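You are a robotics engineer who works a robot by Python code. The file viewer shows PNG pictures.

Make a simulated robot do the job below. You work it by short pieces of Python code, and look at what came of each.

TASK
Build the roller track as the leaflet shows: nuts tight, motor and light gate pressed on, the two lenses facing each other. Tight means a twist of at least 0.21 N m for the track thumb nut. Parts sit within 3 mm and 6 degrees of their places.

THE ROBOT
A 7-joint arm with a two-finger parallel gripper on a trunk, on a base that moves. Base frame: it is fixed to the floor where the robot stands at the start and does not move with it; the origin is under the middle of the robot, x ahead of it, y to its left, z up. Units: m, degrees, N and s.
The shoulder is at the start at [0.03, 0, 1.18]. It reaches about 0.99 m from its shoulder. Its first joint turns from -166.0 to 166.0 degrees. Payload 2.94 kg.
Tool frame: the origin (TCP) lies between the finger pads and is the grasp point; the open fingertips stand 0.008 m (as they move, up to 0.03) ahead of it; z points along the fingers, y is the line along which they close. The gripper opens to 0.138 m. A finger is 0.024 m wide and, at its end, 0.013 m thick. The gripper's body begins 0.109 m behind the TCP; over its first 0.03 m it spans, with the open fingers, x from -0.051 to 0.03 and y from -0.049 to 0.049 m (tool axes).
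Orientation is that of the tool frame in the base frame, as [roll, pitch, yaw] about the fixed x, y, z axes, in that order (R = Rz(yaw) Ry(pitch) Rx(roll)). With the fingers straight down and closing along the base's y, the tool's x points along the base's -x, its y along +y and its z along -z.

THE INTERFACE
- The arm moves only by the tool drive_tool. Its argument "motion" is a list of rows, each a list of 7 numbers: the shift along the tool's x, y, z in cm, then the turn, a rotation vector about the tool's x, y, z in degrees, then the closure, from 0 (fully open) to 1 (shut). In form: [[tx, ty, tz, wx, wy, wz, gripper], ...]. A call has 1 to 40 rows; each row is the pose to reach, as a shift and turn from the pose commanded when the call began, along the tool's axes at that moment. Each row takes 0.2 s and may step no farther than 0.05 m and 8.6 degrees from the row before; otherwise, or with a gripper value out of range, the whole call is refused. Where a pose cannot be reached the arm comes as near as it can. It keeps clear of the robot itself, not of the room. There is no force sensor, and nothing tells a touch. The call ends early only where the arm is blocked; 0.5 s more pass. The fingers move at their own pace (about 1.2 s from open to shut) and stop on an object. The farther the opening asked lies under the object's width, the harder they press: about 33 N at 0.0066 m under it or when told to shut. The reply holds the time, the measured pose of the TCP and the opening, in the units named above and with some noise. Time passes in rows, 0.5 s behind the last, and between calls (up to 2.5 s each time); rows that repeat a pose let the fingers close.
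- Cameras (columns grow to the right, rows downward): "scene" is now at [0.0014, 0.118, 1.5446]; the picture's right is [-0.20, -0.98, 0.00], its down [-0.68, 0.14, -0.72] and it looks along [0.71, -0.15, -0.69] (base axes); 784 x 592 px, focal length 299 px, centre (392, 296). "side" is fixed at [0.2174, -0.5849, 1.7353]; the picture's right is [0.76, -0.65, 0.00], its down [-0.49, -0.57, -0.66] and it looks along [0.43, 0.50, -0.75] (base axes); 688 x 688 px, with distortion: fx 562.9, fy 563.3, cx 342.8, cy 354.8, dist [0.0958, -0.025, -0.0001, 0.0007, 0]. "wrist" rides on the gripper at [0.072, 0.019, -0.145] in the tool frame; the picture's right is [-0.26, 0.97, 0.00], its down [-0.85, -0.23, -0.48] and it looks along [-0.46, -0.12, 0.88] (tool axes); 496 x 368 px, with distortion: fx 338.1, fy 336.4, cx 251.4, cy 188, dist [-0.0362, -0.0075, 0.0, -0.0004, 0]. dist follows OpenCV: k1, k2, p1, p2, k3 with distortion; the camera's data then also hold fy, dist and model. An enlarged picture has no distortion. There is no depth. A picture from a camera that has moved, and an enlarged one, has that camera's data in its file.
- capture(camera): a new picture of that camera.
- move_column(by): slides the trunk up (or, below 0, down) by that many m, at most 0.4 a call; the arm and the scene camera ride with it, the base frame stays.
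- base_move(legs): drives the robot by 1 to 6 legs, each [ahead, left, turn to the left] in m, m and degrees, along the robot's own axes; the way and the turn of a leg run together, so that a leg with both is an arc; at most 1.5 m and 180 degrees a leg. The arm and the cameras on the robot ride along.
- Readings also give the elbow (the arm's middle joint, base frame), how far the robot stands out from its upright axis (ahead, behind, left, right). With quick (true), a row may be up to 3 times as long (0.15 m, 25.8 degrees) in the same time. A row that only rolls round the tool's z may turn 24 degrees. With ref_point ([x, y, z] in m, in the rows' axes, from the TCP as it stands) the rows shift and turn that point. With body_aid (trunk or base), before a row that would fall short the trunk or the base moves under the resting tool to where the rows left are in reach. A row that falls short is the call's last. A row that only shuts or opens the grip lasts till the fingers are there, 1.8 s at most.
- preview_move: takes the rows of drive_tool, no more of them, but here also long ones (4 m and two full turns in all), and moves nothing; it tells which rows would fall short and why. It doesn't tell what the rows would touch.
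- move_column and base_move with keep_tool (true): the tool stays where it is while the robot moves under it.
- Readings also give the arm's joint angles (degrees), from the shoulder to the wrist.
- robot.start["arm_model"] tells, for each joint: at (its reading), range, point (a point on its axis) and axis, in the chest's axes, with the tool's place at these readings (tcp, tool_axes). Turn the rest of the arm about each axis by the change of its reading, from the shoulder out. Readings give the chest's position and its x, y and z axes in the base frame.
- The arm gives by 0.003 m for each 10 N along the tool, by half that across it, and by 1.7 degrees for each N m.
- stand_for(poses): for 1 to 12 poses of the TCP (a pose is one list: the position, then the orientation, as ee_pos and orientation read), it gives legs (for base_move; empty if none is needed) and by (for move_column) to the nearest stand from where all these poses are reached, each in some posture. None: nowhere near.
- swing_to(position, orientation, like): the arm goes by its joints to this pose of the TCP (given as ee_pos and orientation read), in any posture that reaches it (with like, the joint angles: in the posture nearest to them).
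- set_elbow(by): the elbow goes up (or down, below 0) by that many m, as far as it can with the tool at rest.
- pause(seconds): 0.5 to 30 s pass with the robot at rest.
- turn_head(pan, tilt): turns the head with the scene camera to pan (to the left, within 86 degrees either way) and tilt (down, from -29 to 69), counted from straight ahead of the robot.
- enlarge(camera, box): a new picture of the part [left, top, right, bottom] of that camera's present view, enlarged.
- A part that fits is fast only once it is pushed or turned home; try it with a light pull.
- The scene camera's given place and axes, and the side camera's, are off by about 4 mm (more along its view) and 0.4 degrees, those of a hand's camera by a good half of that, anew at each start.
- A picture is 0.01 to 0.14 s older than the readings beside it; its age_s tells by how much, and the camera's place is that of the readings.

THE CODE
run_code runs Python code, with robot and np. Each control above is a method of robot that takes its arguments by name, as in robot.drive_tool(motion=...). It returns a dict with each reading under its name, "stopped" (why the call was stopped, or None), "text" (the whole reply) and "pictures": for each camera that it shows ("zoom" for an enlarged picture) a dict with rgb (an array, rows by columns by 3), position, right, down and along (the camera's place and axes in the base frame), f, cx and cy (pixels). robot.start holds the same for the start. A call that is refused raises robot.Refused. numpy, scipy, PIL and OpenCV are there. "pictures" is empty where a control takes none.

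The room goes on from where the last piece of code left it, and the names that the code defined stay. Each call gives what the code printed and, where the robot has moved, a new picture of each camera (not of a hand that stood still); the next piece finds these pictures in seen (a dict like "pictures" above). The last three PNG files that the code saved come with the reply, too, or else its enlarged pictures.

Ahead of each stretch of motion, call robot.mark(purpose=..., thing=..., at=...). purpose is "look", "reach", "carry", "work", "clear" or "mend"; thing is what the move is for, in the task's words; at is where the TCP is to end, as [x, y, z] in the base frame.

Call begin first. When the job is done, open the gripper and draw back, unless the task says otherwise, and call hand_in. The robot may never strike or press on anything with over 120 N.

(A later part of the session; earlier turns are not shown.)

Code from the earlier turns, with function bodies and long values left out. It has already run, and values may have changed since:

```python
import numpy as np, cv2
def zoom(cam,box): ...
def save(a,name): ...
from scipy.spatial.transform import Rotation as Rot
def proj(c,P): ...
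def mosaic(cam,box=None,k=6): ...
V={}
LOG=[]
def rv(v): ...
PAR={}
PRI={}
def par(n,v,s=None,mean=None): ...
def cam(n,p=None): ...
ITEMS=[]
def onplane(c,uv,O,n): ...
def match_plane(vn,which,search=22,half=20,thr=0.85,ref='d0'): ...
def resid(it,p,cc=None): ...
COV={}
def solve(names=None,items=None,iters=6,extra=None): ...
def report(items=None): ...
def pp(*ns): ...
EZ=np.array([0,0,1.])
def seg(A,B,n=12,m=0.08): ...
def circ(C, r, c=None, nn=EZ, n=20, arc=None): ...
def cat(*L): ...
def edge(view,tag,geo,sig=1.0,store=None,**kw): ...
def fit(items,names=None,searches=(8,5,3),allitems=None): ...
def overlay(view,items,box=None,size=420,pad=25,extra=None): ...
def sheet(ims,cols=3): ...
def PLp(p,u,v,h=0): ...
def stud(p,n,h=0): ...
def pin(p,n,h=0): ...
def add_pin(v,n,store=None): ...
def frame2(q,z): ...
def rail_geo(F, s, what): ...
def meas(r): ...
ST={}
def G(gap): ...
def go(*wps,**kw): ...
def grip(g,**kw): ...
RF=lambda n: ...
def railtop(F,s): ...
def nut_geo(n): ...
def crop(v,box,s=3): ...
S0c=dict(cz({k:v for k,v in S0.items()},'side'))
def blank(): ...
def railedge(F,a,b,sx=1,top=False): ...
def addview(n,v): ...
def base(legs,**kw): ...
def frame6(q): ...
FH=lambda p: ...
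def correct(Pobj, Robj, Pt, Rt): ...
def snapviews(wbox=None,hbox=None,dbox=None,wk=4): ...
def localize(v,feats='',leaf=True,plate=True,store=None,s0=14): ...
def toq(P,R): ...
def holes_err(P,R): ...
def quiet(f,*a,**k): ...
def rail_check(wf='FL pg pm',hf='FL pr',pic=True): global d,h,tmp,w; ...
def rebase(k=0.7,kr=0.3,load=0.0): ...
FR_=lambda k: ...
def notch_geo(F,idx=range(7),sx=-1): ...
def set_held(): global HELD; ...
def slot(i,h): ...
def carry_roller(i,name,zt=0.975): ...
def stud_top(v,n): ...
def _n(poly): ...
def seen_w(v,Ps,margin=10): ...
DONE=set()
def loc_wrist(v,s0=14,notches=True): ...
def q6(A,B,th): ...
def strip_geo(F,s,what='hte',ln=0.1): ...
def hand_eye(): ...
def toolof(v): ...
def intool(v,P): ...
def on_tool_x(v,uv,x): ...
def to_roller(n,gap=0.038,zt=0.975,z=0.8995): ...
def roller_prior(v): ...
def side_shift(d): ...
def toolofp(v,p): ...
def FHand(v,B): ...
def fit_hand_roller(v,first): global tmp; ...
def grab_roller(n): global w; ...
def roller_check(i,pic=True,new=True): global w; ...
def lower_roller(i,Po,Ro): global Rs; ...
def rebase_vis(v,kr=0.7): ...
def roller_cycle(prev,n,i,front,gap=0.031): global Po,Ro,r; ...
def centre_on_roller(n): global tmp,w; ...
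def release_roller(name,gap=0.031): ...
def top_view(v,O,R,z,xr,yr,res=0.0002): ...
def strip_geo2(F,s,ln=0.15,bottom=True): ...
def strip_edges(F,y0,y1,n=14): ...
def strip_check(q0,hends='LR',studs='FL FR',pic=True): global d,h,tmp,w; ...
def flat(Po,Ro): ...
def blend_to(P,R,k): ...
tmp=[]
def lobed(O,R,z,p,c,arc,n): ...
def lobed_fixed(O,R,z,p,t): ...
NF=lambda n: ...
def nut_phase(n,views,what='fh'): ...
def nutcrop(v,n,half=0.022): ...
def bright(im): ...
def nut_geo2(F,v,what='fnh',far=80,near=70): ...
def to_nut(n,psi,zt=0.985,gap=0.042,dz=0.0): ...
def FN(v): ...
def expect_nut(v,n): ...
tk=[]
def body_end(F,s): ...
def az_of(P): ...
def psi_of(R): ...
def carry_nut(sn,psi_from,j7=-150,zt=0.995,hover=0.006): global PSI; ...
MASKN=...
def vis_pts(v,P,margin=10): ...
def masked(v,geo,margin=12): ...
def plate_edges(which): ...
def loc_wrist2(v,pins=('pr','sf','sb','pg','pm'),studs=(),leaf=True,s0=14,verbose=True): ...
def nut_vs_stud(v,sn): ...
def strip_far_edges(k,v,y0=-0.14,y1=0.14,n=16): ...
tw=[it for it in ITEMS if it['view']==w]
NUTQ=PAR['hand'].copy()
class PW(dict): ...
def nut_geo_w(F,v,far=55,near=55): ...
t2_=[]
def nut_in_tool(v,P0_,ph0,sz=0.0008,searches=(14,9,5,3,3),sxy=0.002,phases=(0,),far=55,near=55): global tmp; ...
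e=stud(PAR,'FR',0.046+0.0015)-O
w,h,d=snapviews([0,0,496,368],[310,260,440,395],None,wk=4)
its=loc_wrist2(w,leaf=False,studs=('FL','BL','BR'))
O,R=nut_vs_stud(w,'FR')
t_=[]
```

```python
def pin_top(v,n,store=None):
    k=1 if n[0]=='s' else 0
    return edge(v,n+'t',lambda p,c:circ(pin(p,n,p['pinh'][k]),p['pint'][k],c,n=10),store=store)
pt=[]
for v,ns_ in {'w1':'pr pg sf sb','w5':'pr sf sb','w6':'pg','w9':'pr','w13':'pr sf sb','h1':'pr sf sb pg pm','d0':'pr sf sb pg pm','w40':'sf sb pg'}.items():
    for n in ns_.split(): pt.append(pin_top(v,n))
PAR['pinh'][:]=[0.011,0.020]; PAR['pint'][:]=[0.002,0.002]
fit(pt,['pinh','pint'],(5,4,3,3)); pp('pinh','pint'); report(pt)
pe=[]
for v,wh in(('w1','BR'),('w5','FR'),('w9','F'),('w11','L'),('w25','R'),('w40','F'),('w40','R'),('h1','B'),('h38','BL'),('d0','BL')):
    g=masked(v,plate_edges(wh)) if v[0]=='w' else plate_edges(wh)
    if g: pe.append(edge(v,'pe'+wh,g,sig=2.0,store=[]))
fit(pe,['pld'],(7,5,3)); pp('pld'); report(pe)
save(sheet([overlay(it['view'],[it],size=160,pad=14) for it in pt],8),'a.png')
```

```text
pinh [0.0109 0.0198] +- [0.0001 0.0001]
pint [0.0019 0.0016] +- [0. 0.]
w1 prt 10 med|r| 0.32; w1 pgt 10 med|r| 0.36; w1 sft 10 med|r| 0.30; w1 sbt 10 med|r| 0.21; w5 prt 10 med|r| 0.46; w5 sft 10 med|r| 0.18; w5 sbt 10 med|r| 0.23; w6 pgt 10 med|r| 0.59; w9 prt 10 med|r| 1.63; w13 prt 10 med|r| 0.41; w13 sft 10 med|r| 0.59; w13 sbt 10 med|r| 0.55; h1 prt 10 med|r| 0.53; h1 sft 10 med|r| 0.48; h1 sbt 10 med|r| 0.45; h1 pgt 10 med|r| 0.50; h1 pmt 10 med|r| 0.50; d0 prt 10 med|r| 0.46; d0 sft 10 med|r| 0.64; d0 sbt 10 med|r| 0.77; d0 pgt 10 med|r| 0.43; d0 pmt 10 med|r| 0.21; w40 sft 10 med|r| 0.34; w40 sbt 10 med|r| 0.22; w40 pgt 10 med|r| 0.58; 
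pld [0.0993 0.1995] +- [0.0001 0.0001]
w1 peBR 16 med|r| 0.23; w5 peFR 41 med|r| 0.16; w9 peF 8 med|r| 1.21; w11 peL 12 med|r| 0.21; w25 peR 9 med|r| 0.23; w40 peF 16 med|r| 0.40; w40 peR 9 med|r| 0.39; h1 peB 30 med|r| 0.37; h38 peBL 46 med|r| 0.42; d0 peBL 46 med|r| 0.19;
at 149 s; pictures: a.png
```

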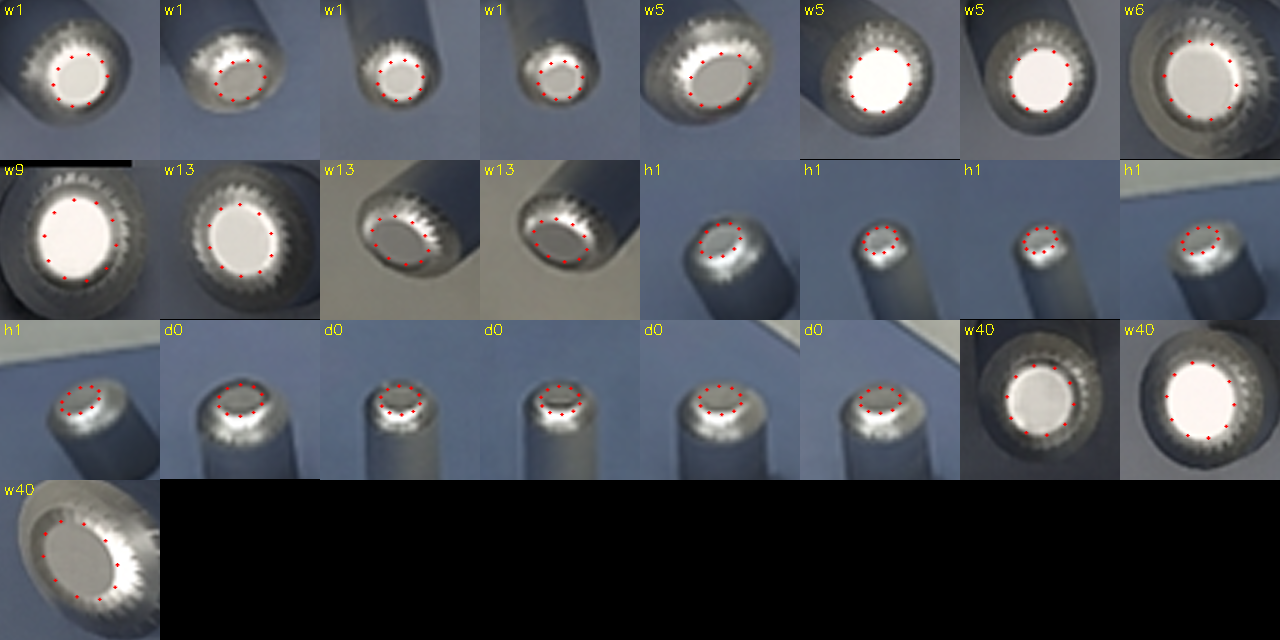

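```python
def loc_wrist2(v,pins=('pr','sf','sb','pg','pm'),studs=(),leaf=True,s0=16,verbose=True,edges='FLR',extra=()):
    PAR['v_'+v][:]=0; ITEMS[:]=[it for it in ITEMS if it['view']!=v]
    mine=lambda:[it for it in ITEMS if it['view']==v]
    a=match_plane(v,'leaf',search=s0) if leaf else 0; b=match_plane(v,'plate',search=s0,half=16)
    for it in mine(): it['c']=10
    if mine(): solve(['v_'+v],mine())
    for it in mine(): it['c']=1.5
    its=[]; cp=cam(v)['position']; Rp=rv([0,0,PAR['pl'][2]]); ts=np.linspace(0,1,300)[:,None]
    def hidden(P_):
        L_=(P_+ts*(cp-P_)-PLp(PAR,0,0))@Rp
        return ((abs(L_[:,0])<0.066)&(abs(L_[:,1])<0.177)&(L_[:,2]<0.037)).any()
    for n in studs:
        if seen_w(v,[stud(PAR,n,0.046)]): its.append(stud_top(v,n))
    fine=[]
    for n in pins:
        hh=PAR['pinh'][1 if n[0]=='s' else 0]
        if n in DONE or not seen_w(v,[pin(PAR,n,hh)],14) or hidden(pin(PAR,n,hh)): continue
        fine.append(pin_top(v,n))
        if not hidden(pin(PAR,n,0)) and seen_w(v,[pin(PAR,n,0)],20): fine+=add_pin(v,n)
    for k in('cF','cB'):
        g=masked(v,strip_edges(lambda p,k=k:frame6(p[k]),-0.135,0.135,16))
        if g: its.append(edge(v,k,g,sig=3))
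    for e_ in edges:
        g0=plate_edges(e_); P_,_=g0(PAR,None); m=vis_pts(v,P_,12)&~np.array([hidden(x) for x in P_])
        if m.sum()>=3: its.append(edge(v,'pe'+e_,(lambda g0,m:(lambda p,c:tuple(x[m] for x in g0(p,c))))(g0,m),sig=2))
    its+=list(extra)
    base_=[it for it in mine() if 'geo' not in it]
    for it in its: it['c']=6
    fit(its,['v_'+v],(12,8),base_+its)
    for it in its: it['c']=1.5
    fit(its+fine,['v_'+v],(6,4,3),mine())
    if verbose: print(v,a,b,PAR['v_'+v],COV['v_'+v][:3]); report(mine())
    return mine()
its=loc_wrist2(w,leaf=False,studs=('FL','BL','BR'))
O,R=nut_vs_stud(w,'FR')
save(sheet([bright(overlay(it['view'],[it],box=nutcrop(it['view'],O+[0,0,0.008],0.024),size=500,extra=circ(stud(PAR,'FR',0.046),0.0029,n=12)[0])) for it in tmp+t_],2),'b.png')
```

```text
w41 0 6 [-0.0002 -0.0003 -0.0013  0.0567 -0.064   0.0697] [0.0002 0.0001 0.0002]
w41 plate 12 med|r| 0.06; w41 sft 10 med|r| 0.31; w41 sfa 15 med|r| 0.34; w41 sbt 10 med|r| 0.28; w41 sba 15 med|r| 0.16; w41 pgt 10 med|r| 0.84; w41 pga 11 med|r| 0.38; w41 cF 17 med|r| 0.92; w41 cB 8 med|r| 1.07; w41 peF 16 med|r| 0.30; w41 peR 9 med|r| 0.26; 
nut bottom - stud top mm [-0.69 -0.5   0.91] tilt [0.03 0.37]
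at 149 s; pictures: b.png
```

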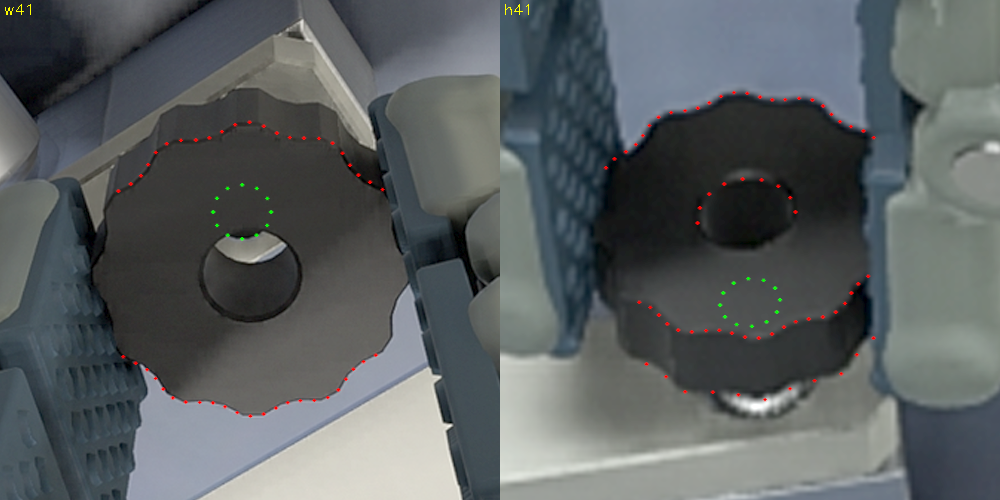

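```python
e=stud(PAR,'FR',0.046)-O
r=go((ST['P']+[0.7*e[0],0.7*e[1],e[2]-0.0035],ST['R'],1),vmax=0.003)
def nut_state(sn,leaf=False,pic=True,studs=(),ph=None,sz=0.0004,held=True,phases=(0,),wk=4):
    global w,NUTQ,O,R
    w,_,_=snapviews([0,0,496,368],None,None,wk=wk)
    its=loc_wrist2(w,leaf=leaf,studs=studs,verbose=False); print(w,PAR['v_'+w],COV['v_'+w][:3],'res',[(it['tag'],round(float(np.median(abs(resid(it,PAR)*it['sig']))),1)) for it in its])
    NUTQ=nut_in_tool(w,NUTQ[:3],NUTQ[5] if ph is None else ph,sz=sz,searches=(8,5,3,3),phases=phases)
    O,R=nut_vs_stud(w,sn); print('nut phase in world %.1f'%(np.degrees(np.arctan2(R[1,0],R[0,0]))%30),'tool psi %.2f cmd %.2f'%(psi_of(toolof(w)[1]),psi_of(ST['R'])),'tool-cmd mm',np.round((toolof(w)[0]-ST['P'])*1000,1))
    if pic: save(bright(overlay(w,tmp,box=nutcrop(w,O+[0,0,0.008],0.03),size=420,extra=circ(stud(PAR,sn,0.046),0.0029,n=12)[0])),'b.png')
    return O,R
O,R=nut_state('FR',studs=('FL','BL','BR'))
```

```text
t 149.8 P [0.6853 0.0915 0.9458] dP mm [ 0.1  0.1 -0.8] dR [-0.19  0.05  0.19] gap 0.0293 q [7.7, 32.6, 22.1, 110.9, -18.7, 40.1, -134.0] chestz 1.1797
w42 [ 0.0006 -0.0006 -0.001  -0.0072  0.01    0.0355] [0.0002 0.0003 0.0002] res [('plate', 0.1), ('sft', 0.5), ('sfa', 0.2), ('sbt', 0.3), ('sba', 0.2), ('cF', 0.8), ('cB', 0.8), ('peF', 0.3), ('peR', 0.3)]
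nut in tool [  0.001   -0.0005   0.033   -0.0634  -0.0014 166.2263] +- [0.0002 0.0001 0.0003] score 0.30
nut bottom - stud top mm [-0.46 -0.02 -3.21] tilt [0.07 0.39]
nut phase in world 1.3 tool psi 165.03 cmd 165.11 tool-cmd mm [ 0.5 -1.1  0.3]
at 150 s; pictures: scene, wrist, side, b.png
```

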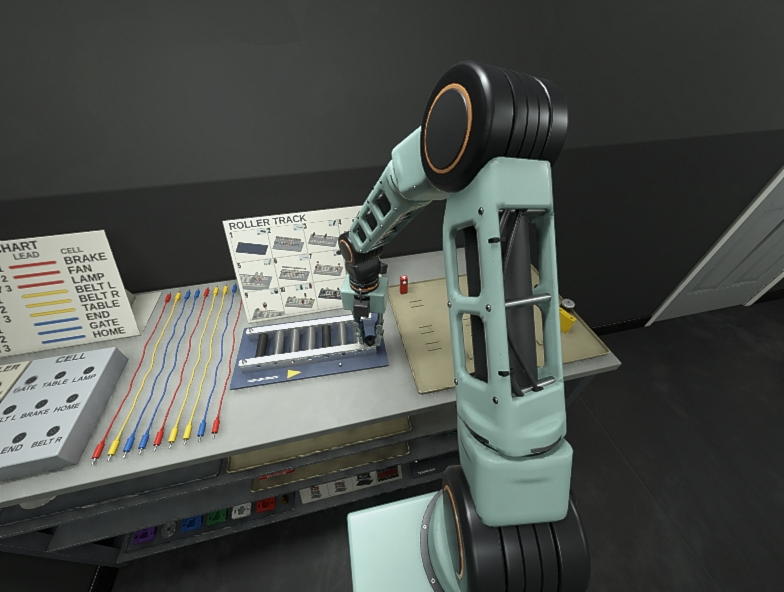

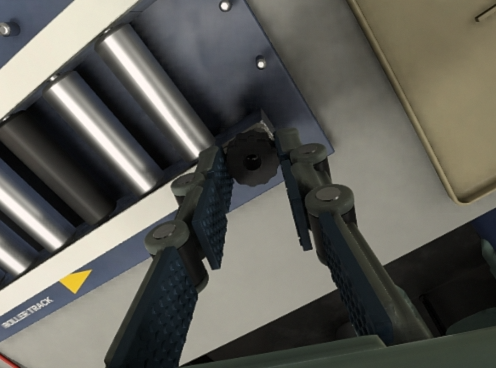

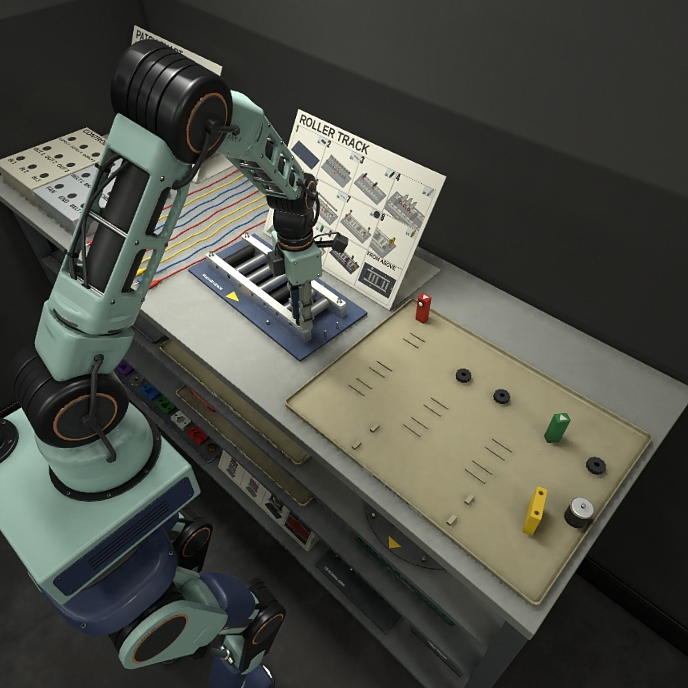

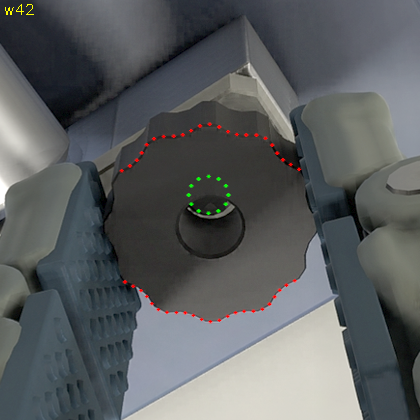

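```python
robot.mark(purpose='work',thing='thumb nut',at=[float(ST['P'][0]),float(ST['P'][1]),0.938])
r=go((ST['P']+[0.0002,0,-0.0025],ST['R'],1),vmax=0.003)
O,R=nut_state('FR',studs=('FL','BL','BR'))
```

```text
t 150.3 P [0.6859 0.0923 0.944 ] dP mm [ 0.5  0.9 -0.1] dR [-0.19  0.05  0.19] gap 0.0293 q [7.6, 32.8, 22.1, 110.9, -18.8, 39.9, -134.0] chestz 1.1797
w43 [ 0.0002 -0.0006 -0.0005  0.0186 -0.0005  0.1049] [0.0002 0.0002 0.0002] res [('plate', 0.1), ('sft', 0.3), ('sfa', 0.2), ('sbt', 0.3), ('sba', 0.2), ('cF', 1.0), ('cB', 0.8), ('peF', 0.4), ('peR', 0.3)]
nut in tool [  0.001   -0.0005   0.0331  -0.0395   0.0036 166.1164] +- [0.0002 0.0001 0.0003] score 0.27
nut bottom - stud top mm [-0.09  0.04 -5.23] tilt [0.05 0.3 ]
nut phase in world 1.2 tool psi 165.06 cmd 165.11 tool-cmd mm [ 0.6 -1.   0.8]
at 150 s; pictures: scene, wrist, side, b.png
```

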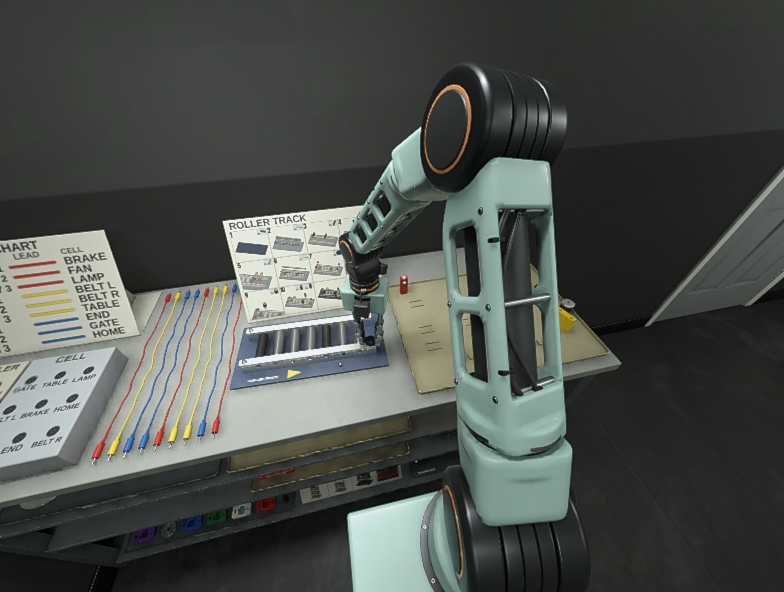

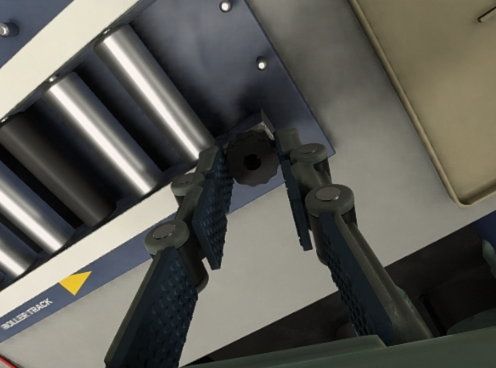

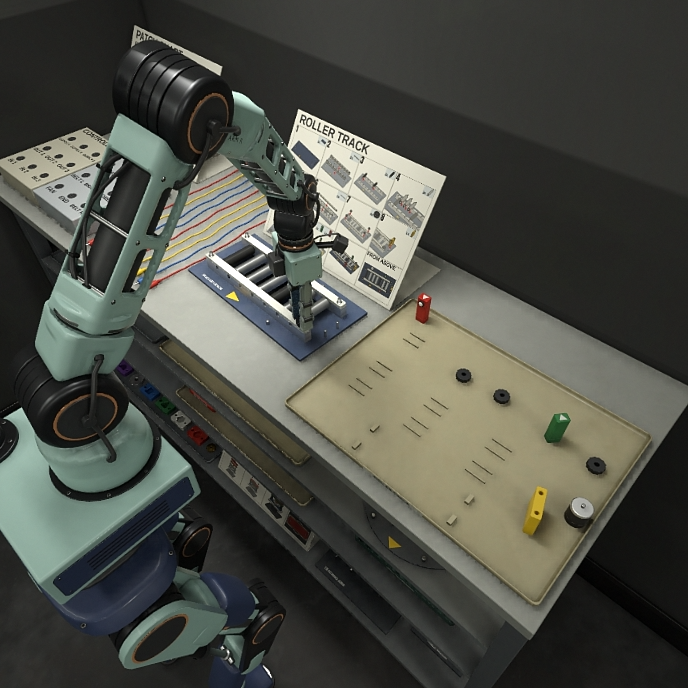

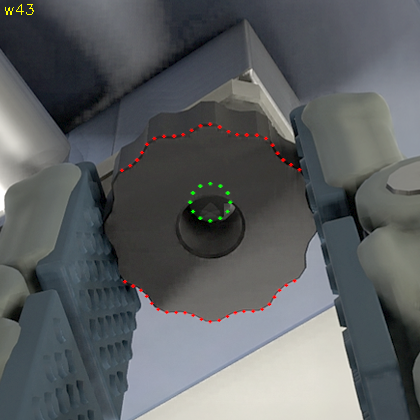

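```python
AX=np.array([0.0003,-0.0005,0])
def roll(ang,dz=0.0,g=None,ecc=(0,0),step=22,preview=False,gs=None,shift=(0,0,0),quiet=False):
    # turn about the tool's z by ang (clockwise from above > 0) around a point ecc off the TCP, sinking by dz
    g=ST['g'] if g is None else g
    n=int(np.ceil(abs(ang)/step))+1
    wgt=np.ones(n); wgt[0]=wgt[-1]=0.5; fr=np.cumsum(wgt)/wgt.sum()
    e=np.array([ecc[0],ecc[1],0.]); sh_=ST['R'].T@np.array(shift,float); mot=[]
    for k,f_ in enumerate(fr):
        t=np.array([0,0,dz*f_])+sh_*f_
        mot.append([round(float(x),4) for x in list(t*100)+[0,0,ang*f_,g if gs is None else gs[min(k,len(gs)-1)]]])
    kw=dict(ref_point=[float(x) for x in e]) if np.linalg.norm(e)>0 else {}
    if preview: return robot.preview_move(motion=mot,**kw)['text']
    r=robot.drive_tool(motion=mot,**kw)
    if r['stopped']: print('STOPPED',r['text'])
    Rz_=rv([0,0,ang]); ST['P']=ST['P']+ST['R']@(e+t-Rz_@e); ST['R']=ST['R']@Rz_; ST['g']=mot[-1][6]; ST['last']=r
    P,R=meas(r); ST['dP']=P-ST['P']; ST['dR']=Rot.from_matrix(R@ST['R'].T).as_rotvec(degrees=True)
    LOG.append({**{k:v for k,v in r.items() if k!='pictures'},'cmdP':ST['P'],'cmdR':ST['R']})
    if not quiet: print('t %.1f'%r['clock'],'P',P,'dP mm',np.round(ST['dP']*1000,1),'dR',np.round(ST['dR'],2),'gap',r['finger_gap'],'q',r['joint angles'])
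    return r
ecc=(NUTQ[:3]-AX)[:2]
robot.mark(purpose='work',thing='thumb nut',at=[float(ST['P'][0]),float(ST['P'][1]),float(ST['P'][2]-0.002)])
r=roll(300,0.002,ecc=ecc)
O,R=nut_state('FR',studs=('FL','BL','BR'),leaf=True)
```

```text
t 153.7 P [0.6862 0.091  0.9442] dP mm [0.6 0.3 2.1] dR [0.   0.   0.09] gap 0.0293 q [-48.2, 41.9, -49.3, 111.0, 43.3, 47.7, 115.0]
w44 [ 0.0004 -0.0007 -0.0001  0.0878  0.1855 -0.6446] [0.0003 0.0003 0.0002] res [('prt', 1.1), ('sft', 1.0), ('sfa', 0.0), ('sbt', 0.1), ('sba', 0.1), ('cF', 1.5), ('peF', 0.8), ('peR', 1.0)]
nut in tool [  0.0006  -0.0006   0.0339  -0.0399   0.1899 166.7854] +- [0.0002 0.0001 0.0003] score 0.34
nut bottom - stud top mm [-1.31 -0.42 -8.03] tilt [-0.15 -0.27]
nut phase in world 2.6 tool psi -134.19 cmd -134.89 tool-cmd mm [ 0.3 -1.6  0.8]
at 154 s; pictures: scene, wrist, side, b.png
```

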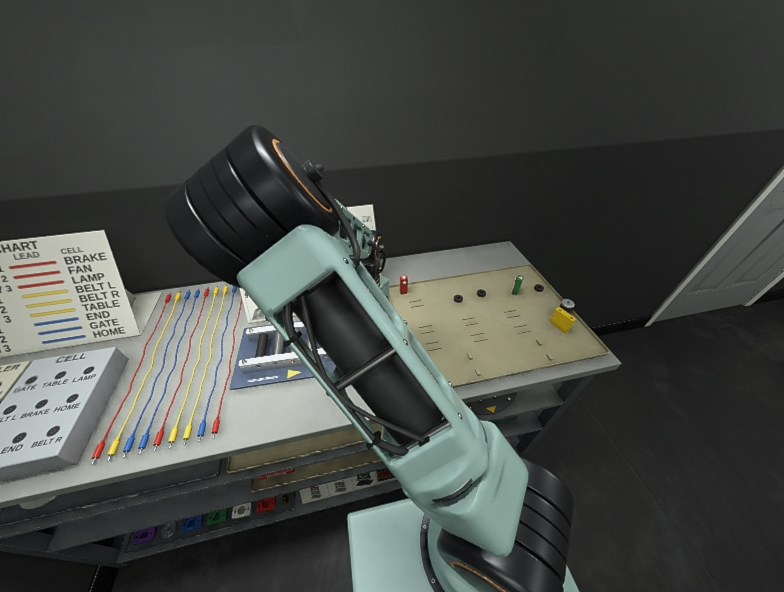

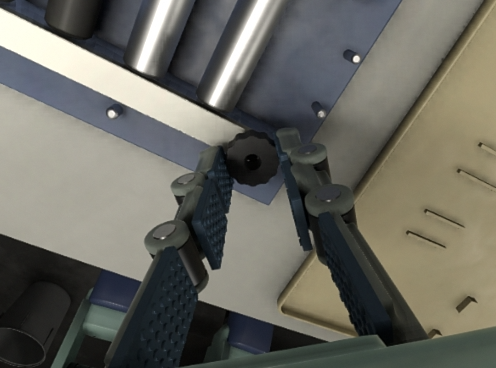

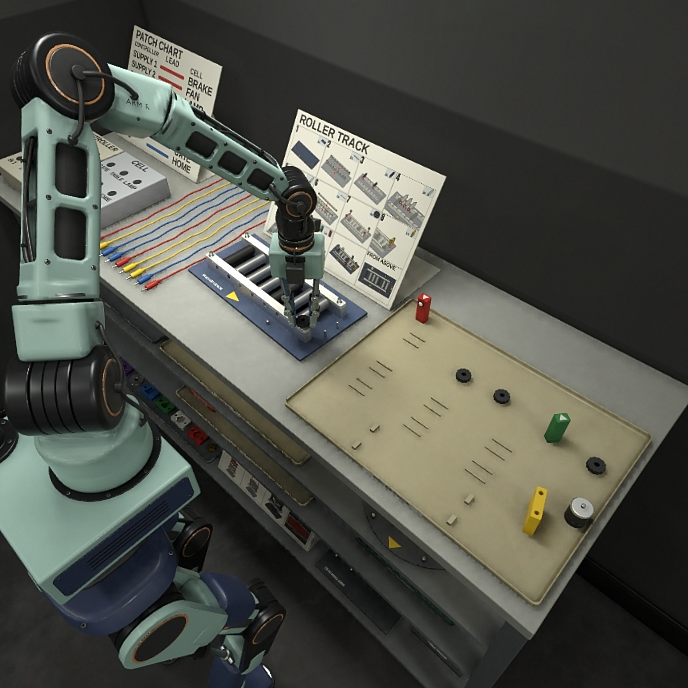

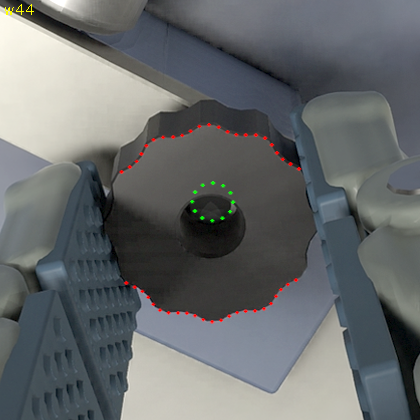

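```python
def finger_blocks(c,Ps,Pt_,Rt_,gap):
    ts=np.linspace(0.002,0.3,300)[None,:,None]; dd=c['position']-Ps; dd/=np.linalg.norm(dd,axis=1)[:,None]
    L_=(Ps[:,None,:]+ts*dd[:,None,:]-Pt_)@Rt_; x,y,z=abs(L_[...,0]),abs(L_[...,1]+0.0005),L_[...,2]
    a=(x<0.0135)&(y>gap/2-0.001)&(y<gap/2+0.0145)&(z<0.028)&(z>-0.11)
    b=(x<0.0155)&(y>gap/2)&(y<gap/2+0.025)&(z<0.001)&(z>-0.11)
    cbody=(L_[...,0]>-0.055)&(L_[...,0]<0.035)&(y<0.052)&(z<-0.105)
    return (a|b|cbody).any(1)
def nut_side(sn,z0,ph0=None,pic='a.png',view=None,cam_='side',gap=None):
    global d,tmp2
    if view is None:
        u=proj(S0c,stud(PAR,sn,0.046)); _,_,d=snapviews(None,None,[u[0]-57,u[1]-57,u[0]+57,u[1]+57]); view=d
    Pt_,Rt_=V[view]['ee']; gap=ST['last']['finger_gap'] if gap is None else gap
    F=lambda p:frame2(np.r_[stud(p,sn)[:2],p['nz'][1]],stud(p,sn,0.046)[2]+p['nz'][0]); best=[]
    for z_ in (z0-0.0015,z0,z0+0.0015):
      for ph in((0,10,20) if ph0 is None else (ph0,)):
        par('nz',[z_,ph],[.003,15]); g0=nut_geo2(F,view,'fnhb',85,80); P_,_=g0(PAR,cam(view)); m=~finger_blocks(cam(view),P_,Pt_,Rt_,gap)
        if m.sum()<8: print('hidden'); return None
        t_=[]; edge(view,'nut',(lambda g0,m:(lambda p,c:tuple(x[m] for x in g0(p,c))))(g0,m),store=t_,thr=1.5)
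        fit(t_,['nz'],(4,3,2)); it=t_[0]; best.append((np.mean(np.minimum(abs(resid(it,PAR)),1.5)+(it['w']==0)*1.0),PAR['nz'].copy(),t_,int(m.sum())))
    best.sort(key=lambda b:b[0]); PAR['nz']=best[0][1]; tmp2=best[0][2]
    print(sn,'nut depth mm %.2f phase %.1f score %.2f n %d'%(PAR['nz'][0]*1000,PAR['nz'][1]%30,best[0][0],best[0][3]))
    if pic: save(bright(overlay(view,tmp2,box=nutcrop(view,stud(PAR,sn,0.044),0.032),size=480)),pic)
    return PAR['nz'].copy()
nut_side('FR',-0.007)
```

```text
FR nut depth mm -6.17 phase 1.3 score 0.43 n 73
at 154 s; pictures: a.png
```

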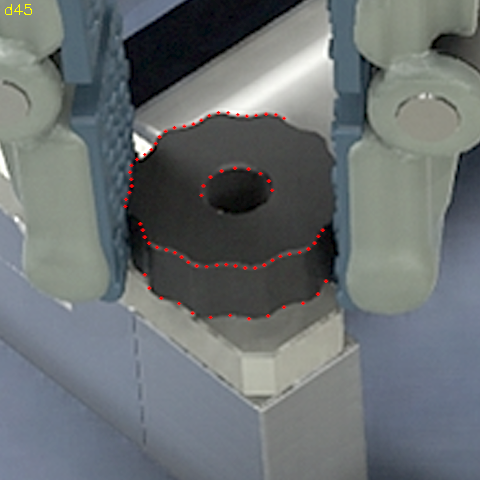

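```python
def rows_roll(a0,a1,t0,t1,g,step=23):
    n=int(np.ceil(abs(a1-a0)/step))+1; wgt=np.ones(n); wgt[0]=wgt[-1]=0.5; fr=np.cumsum(wgt)/wgt.sum()
    return [list((t0+(t1-t0)*f_)*100)+[0,0,a0+(a1-a0)*f_,g] for f_ in fr]
def send(mot,preview=False,quiet=False):
    mot=[[round(float(x),4) for x in m] for m in mot]
    if preview: return robot.preview_move(motion=mot)['text']
    r=robot.drive_tool(motion=mot)
    if r['stopped']: print('STOPPED',r['text'])
    m=np.array(mot[-1]); ST['P']=ST['P']+ST['R']@(m[:3]/100); ST['R']=ST['R']@rv(m[3:6]); ST['g']=float(m[6]); ST['last']=r
    P,R=meas(r); ST['dP']=P-ST['P']; ST['dR']=Rot.from_matrix(R@ST['R'].T).as_rotvec(degrees=True)
    LOG.append({**{k:v for k,v in r.items() if k!='pictures'},'cmdP':ST['P'],'cmdR':ST['R']})
    if not quiet: print('t %.1f'%r['clock'],'P',P,'dP mm',np.round(ST['dP']*1000,1),'dR',np.round(ST['dR'],2),'gap',r['finger_gap'],'q',r['joint angles'])
    return r
GO=G(0.040); Z3=np.zeros(3)
def wind_back(ang,shift=(0,0,0)):
    t=ST['R'].T@np.array(shift,float)
    return send([[0,0,0,0,0,0,GO]]+rows_roll(0,-ang,Z3,t,GO))
def screw(ang,dz):
    return send([[0,0,0,0,0,0,1]]+rows_roll(0,ang,Z3,np.array([0,0,dz]),1))
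robot.mark(purpose='work',thing='thumb nut',at=[float(ST['P'][0]),float(ST['P'][1]),float(ST['P'][2]-0.00125)])
r=wind_back(330,(0.0008,0,0))
nut_side('FR',-0.0062,pic=None)
O,R=nut_state('FR',studs=('FL','BL','BR'),sz=0.002)
```

```text
t 157.7 P [0.6869 0.0904 0.9423] dP mm [ 0.5 -0.3  0.2] dR [-0.21 -0.37  0.19] gap 0.0398 q [14.1, 34.9, 30.4, 111.0, -26.6, 41.0, -157.9]
FR nut depth mm -6.17 phase 3.0 score 0.41 n 63
w47 [ 0.0002 -0.0002 -0.0001  0.1207 -0.0661  0.3633] [0.0003 0.0003 0.0002] res [('prt', 1.0), ('sft', 0.8), ('sfa', 0.3), ('sbt', 0.4), ('sba', 0.1), ('cF', 0.0), ('peF', 0.0), ('peR', 0.9)]
nut in tool [  0.0009  -0.0009   0.0313   0.0013  -0.0324 167.1937] +- [0.0004 0.0002 0.0008] score 0.80
nut bottom - stud top mm [ 1.61  0.68 -6.83] tilt [-0.34  0.36]
nut phase in world 2.3 tool psi -164.92 cmd -164.89 tool-cmd mm [ 1.6 -0.5 -0.5]
at 158 s; pictures: scene, wrist, side, b.png
```

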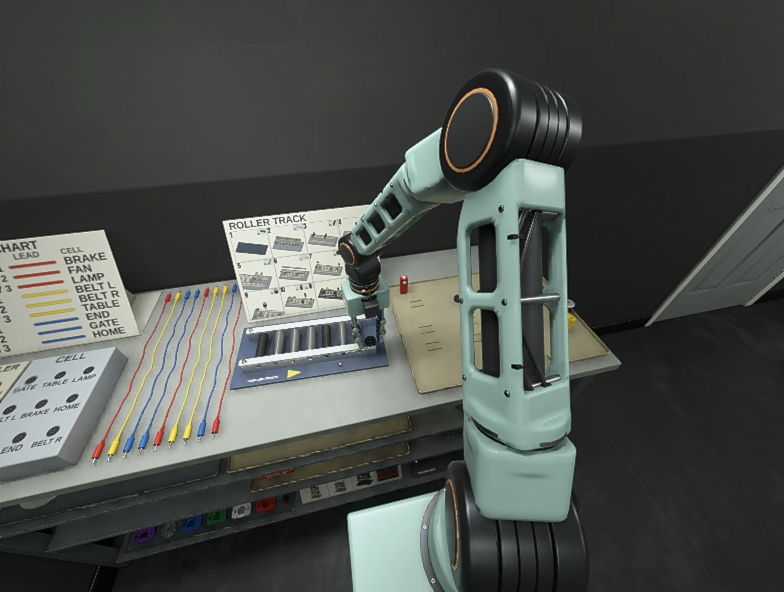

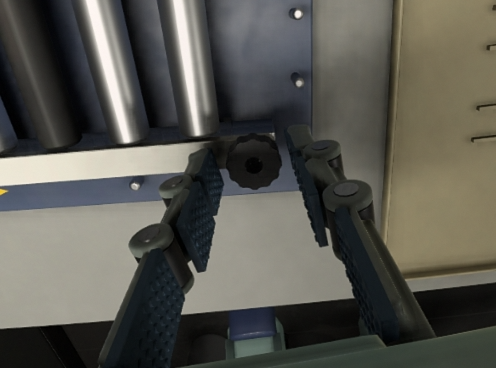

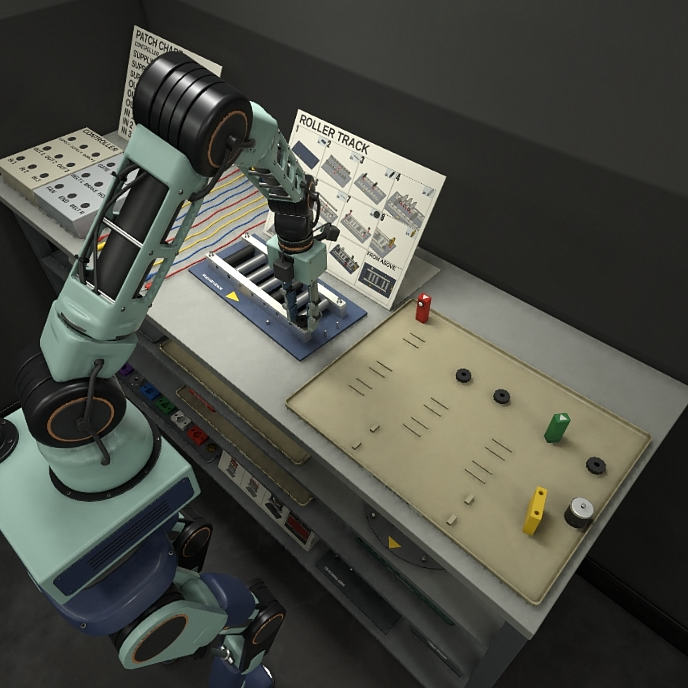

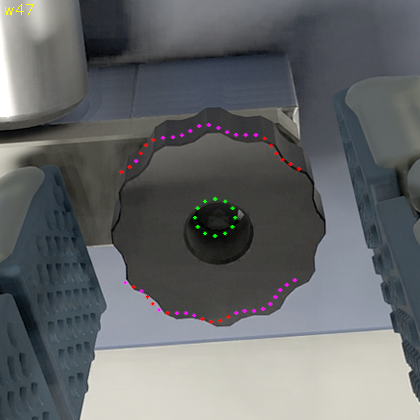

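```python
r=screw(360,0.00125)
nut_side('FR',-0.0074)
```

```text
t 162.1 P [0.6866 0.0921 0.9404] dP mm [ 0.2  1.4 -0.4] dR [ 0.08 -0.29  0.09] gap 0.0292 q [-52.2, 45.9, -55.4, 111.0, 49.8, 50.8, 140.5]
FR nut depth mm -7.05 phase 2.5 score 0.48 n 47
at 162 s; pictures: scene, wrist, side, a.png
```

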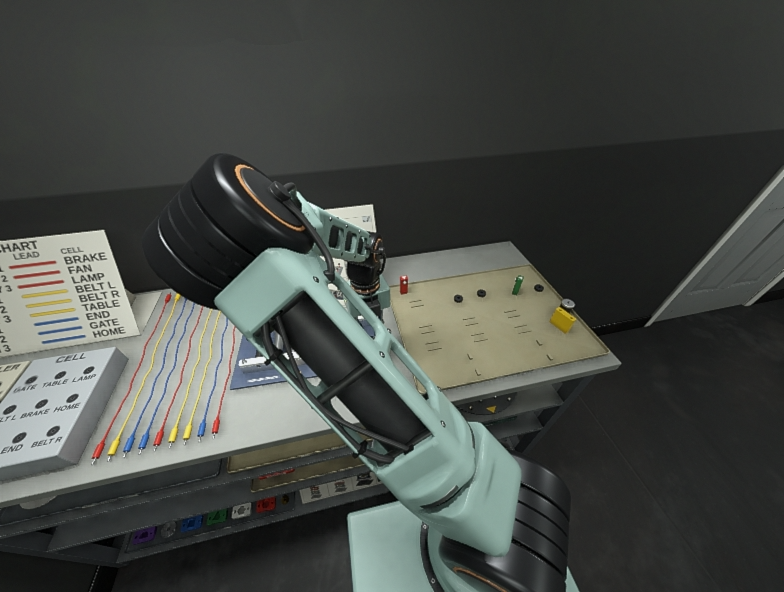

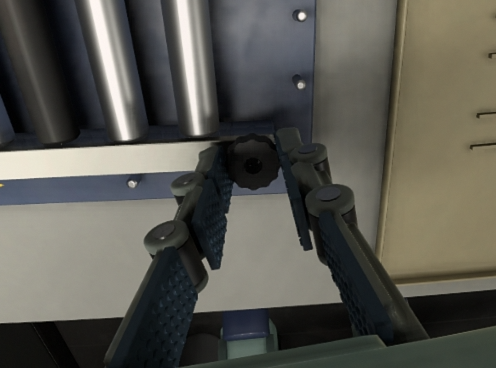

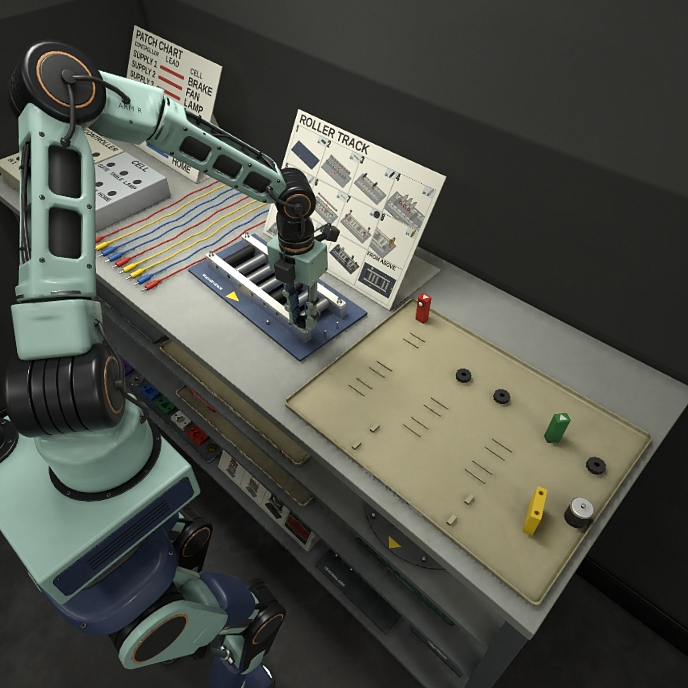

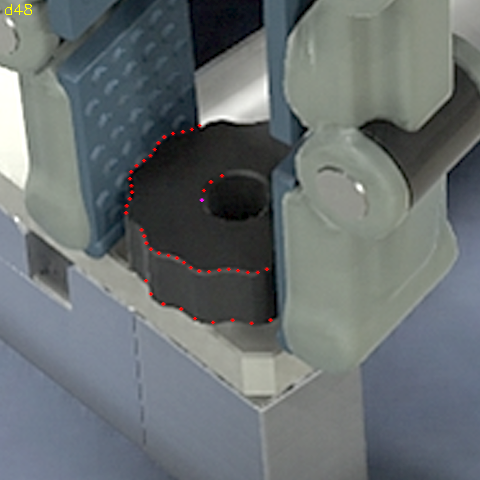

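```python
for k in range(2):
    robot.mark(purpose='work',thing='thumb nut',at=[float(ST['P'][0]),float(ST['P'][1]),float(ST['P'][2]-0.0011)])
    r=wind_back(360)
    nz=nut_side('FR',PAR['nz'][0],pic=None)
    r=screw(360,0.0011)
    nz=nut_side('FR',nz[0]-0.001)
```

```text
t 166.3 P [0.6869 0.0919 0.9405] dP mm [ 0.5  1.2 -0.3] dR [-0.17 -0.15  0.19] gap 0.0405 q [13.9, 34.9, 29.9, 110.9, -26.1, 40.8, -158.4]
FR nut depth mm -7.40 phase 2.9 score 0.38 n 59
t 170.7 P [0.6875 0.0908 0.9405] dP mm [1.1 0.1 0.8] dR [ 0.03 -0.1  -0.21] gap 0.0293 q [-52.0, 45.8, -55.1, 110.9, 49.4, 50.8, 141.1]
FR nut depth mm -8.35 phase 2.2 score 0.52 n 50
t 175.0 P [0.6874 0.0906 0.9401] dP mm [ 1.  -0.1  0.4] dR [-0.29 -0.08  0.09] gap 0.0404 q [14.1, 35.2, 30.3, 110.9, -26.9, 40.8, -157.4]
FR nut depth mm -8.63 phase 2.8 score 0.37 n 63
t 179.4 P [0.6871 0.0912 0.9389] dP mm [0.7 0.5 0.3] dR [ 0.   -0.   -0.21] gap 0.0294 q [-51.8, 46.0, -54.8, 110.9, 49.6, 50.5, 140.9]
FR nut depth mm -9.65 phase 1.7 score 0.51 n 49
at 179 s; pictures: scene, wrist, side, a.png
```

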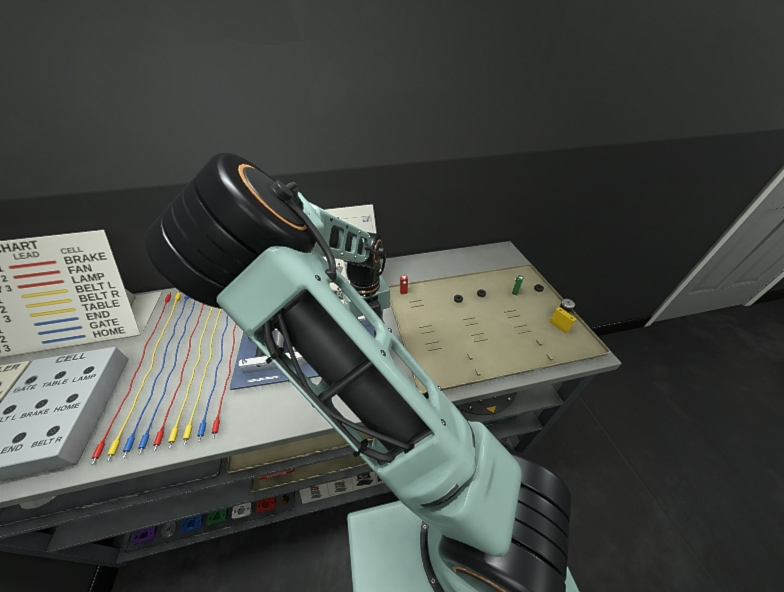

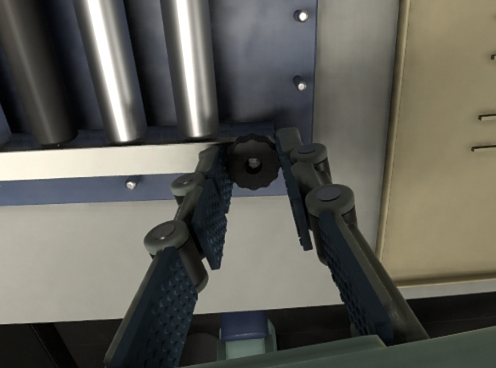

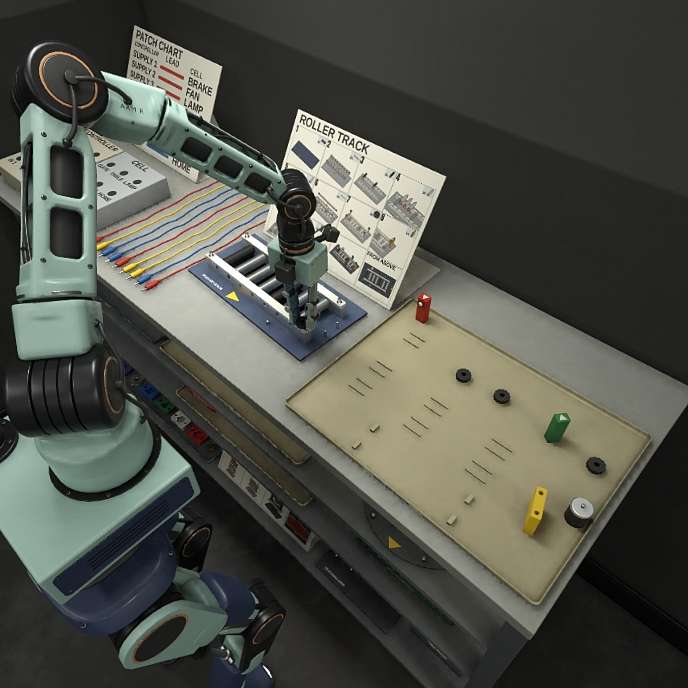

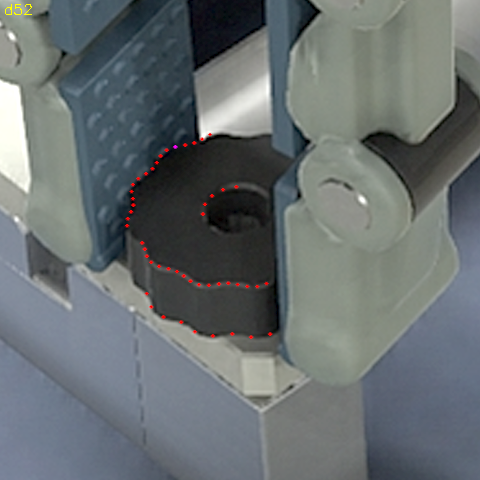

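```python
robot.mark(purpose='work',thing='thumb nut',at=[float(ST['P'][0]),float(ST['P'][1]),float(ST['P'][2]-0.00125)])
r=wind_back(360,(0,0,-0.0003))
nz=nut_side('FR',-0.0099,pic=None)
r=screw(360,0.00125)
nz=nut_side('FR',nz[0]-0.001)
```

```text
t 183.8 P [0.6884 0.0909 0.9373] dP mm [ 2.   0.2 -1. ] dR [-0.25  0.14  0.19] gap 0.0404 q [13.3, 35.5, 29.3, 110.5, -26.1, 41.0, -158.2]
FR nut depth mm -9.91 phase 3.1 score 0.34 n 65
t 188.3 P [0.6868 0.0899 0.9352] dP mm [ 0.4 -0.8 -1.9] dR [-0.05  0.19  0.39] gap 0.0301 q [-51.8, 46.4, -54.8, 110.8, 49.8, 50.7, 140.2]
FR nut depth mm -10.05 phase 21.8 score 0.39 n 51
at 188 s; pictures: scene, wrist, side, a.png
```

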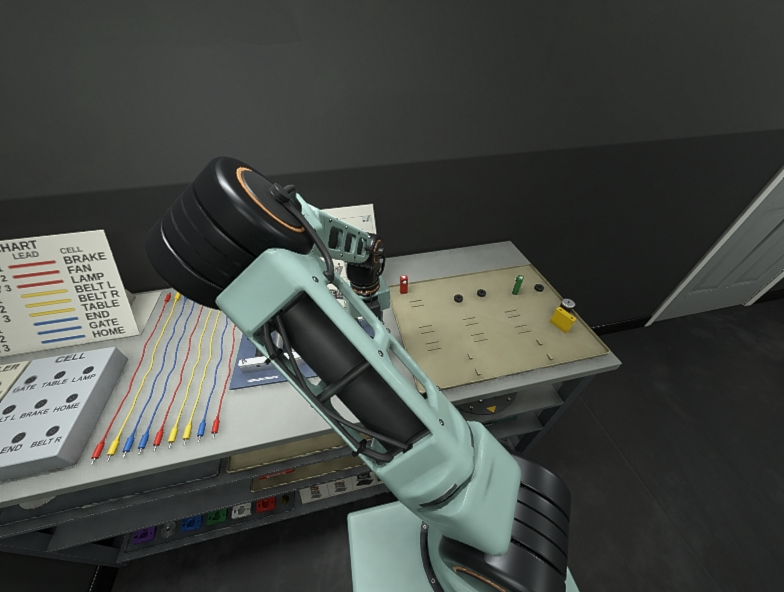

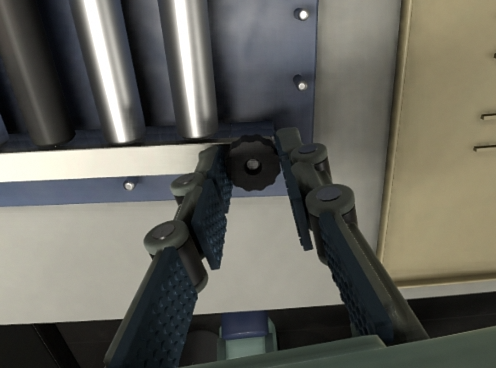

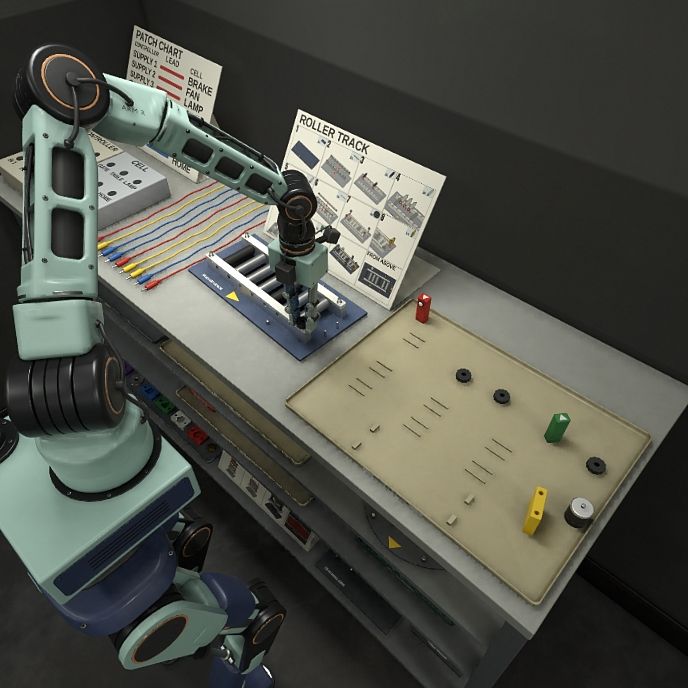

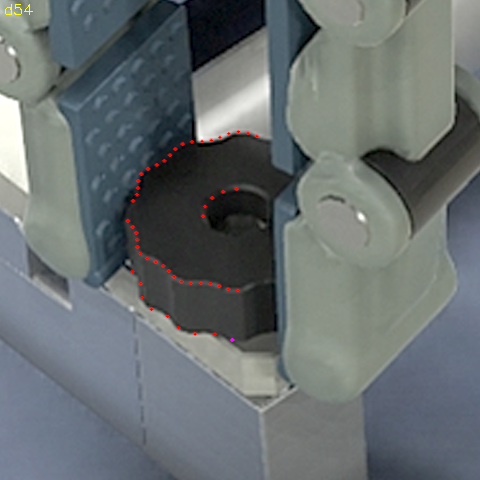

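```python
def wrist_shot():
    return zoom('wrist',[0,0,496,368]), mosaic('wrist',[0,0,496,230],k=3)
def view_turn(A,B,z=0.88):
    # rotation of the wrist camera about the vertical between two pictures, from the still background
    ca,cb=cam(dict(A,cam='wrist')),cam(dict(B,cam='wrist'))
    ga,gb=cv2.cvtColor(A['rgb'],cv2.COLOR_RGB2GRAY),cv2.cvtColor(B['rgb'],cv2.COLOR_RGB2GRAY)
    X=(np.mgrid[0:ga.shape[0],0:ga.shape[1]][::-1].transpose(1,2,0)-[A['cx'],A['cy']])/A['f']
    mask=((abs(X[...,0]-0.0)>0.36)|(X[...,1]<-0.22)).astype(np.uint8); mask[:25]=0; mask[-25:]=0; mask[:,:25]=0; mask[:,-25:]=0
    p=cv2.goodFeaturesToTrack(ga,150,0.02,20,mask=mask,blockSize=7); q_,s_,_=cv2.calcOpticalFlowPyrLK(ga,gb,p,None,winSize=(31,31),maxLevel=3)
    p=p[s_[:,0]==1,0].astype(float); q_=q_[s_[:,0]==1,0].astype(float)-[B['cx']-A['cx'],B['cy']-A['cy']]
    Pa=onplane(ca,p,np.array([0,0,z]),EZ)[:,:2]; Pb=onplane(ca,q_,np.array([0,0,z]),EZ)[:,:2]
    M,inl=cv2.estimateAffinePartial2D(np.float32(Pb*1000),np.float32(Pa*1000),ransacReprojThreshold=0.25)
    return np.degrees(np.arctan2(M[1,0],M[0,0])),int(inl.sum()),len(p)
A_=mosaic('wrist',[0,0,496,230],k=3); q0=ST['last']['joint angles']
robot.mark(purpose='clear',thing='thumb nut',at=[float(ST['P'][0]),float(ST['P'][1]),0.985])
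r=grip(G(0.042))
B_=mosaic('wrist',[0,0,496,230],k=3)
print('camera turned (ccw +)',view_turn(A_,B_),np.array(r['joint angles'])-q0)
nz=nut_side('FR',-0.0103)
```

```text
t 189.1 P [0.6873 0.0907 0.9391] dP mm [ 0.9 -0.   2. ] dR [ 0.03 -0.1   0.29] gap 0.0424 q [-51.8, 46.2, -55.0, 110.7, 49.8, 50.7, 140.4] chestz 1.1789
camera turned (ccw +) (np.float64(-0.5781897442944052), 11, 16) [ 0.  -0.2 -0.2 -0.1  0.   0.   0.2]
FR nut depth mm -10.16 phase 19.4 score 0.36 n 65
at 189 s; pictures: scene, wrist, side, a.png
```

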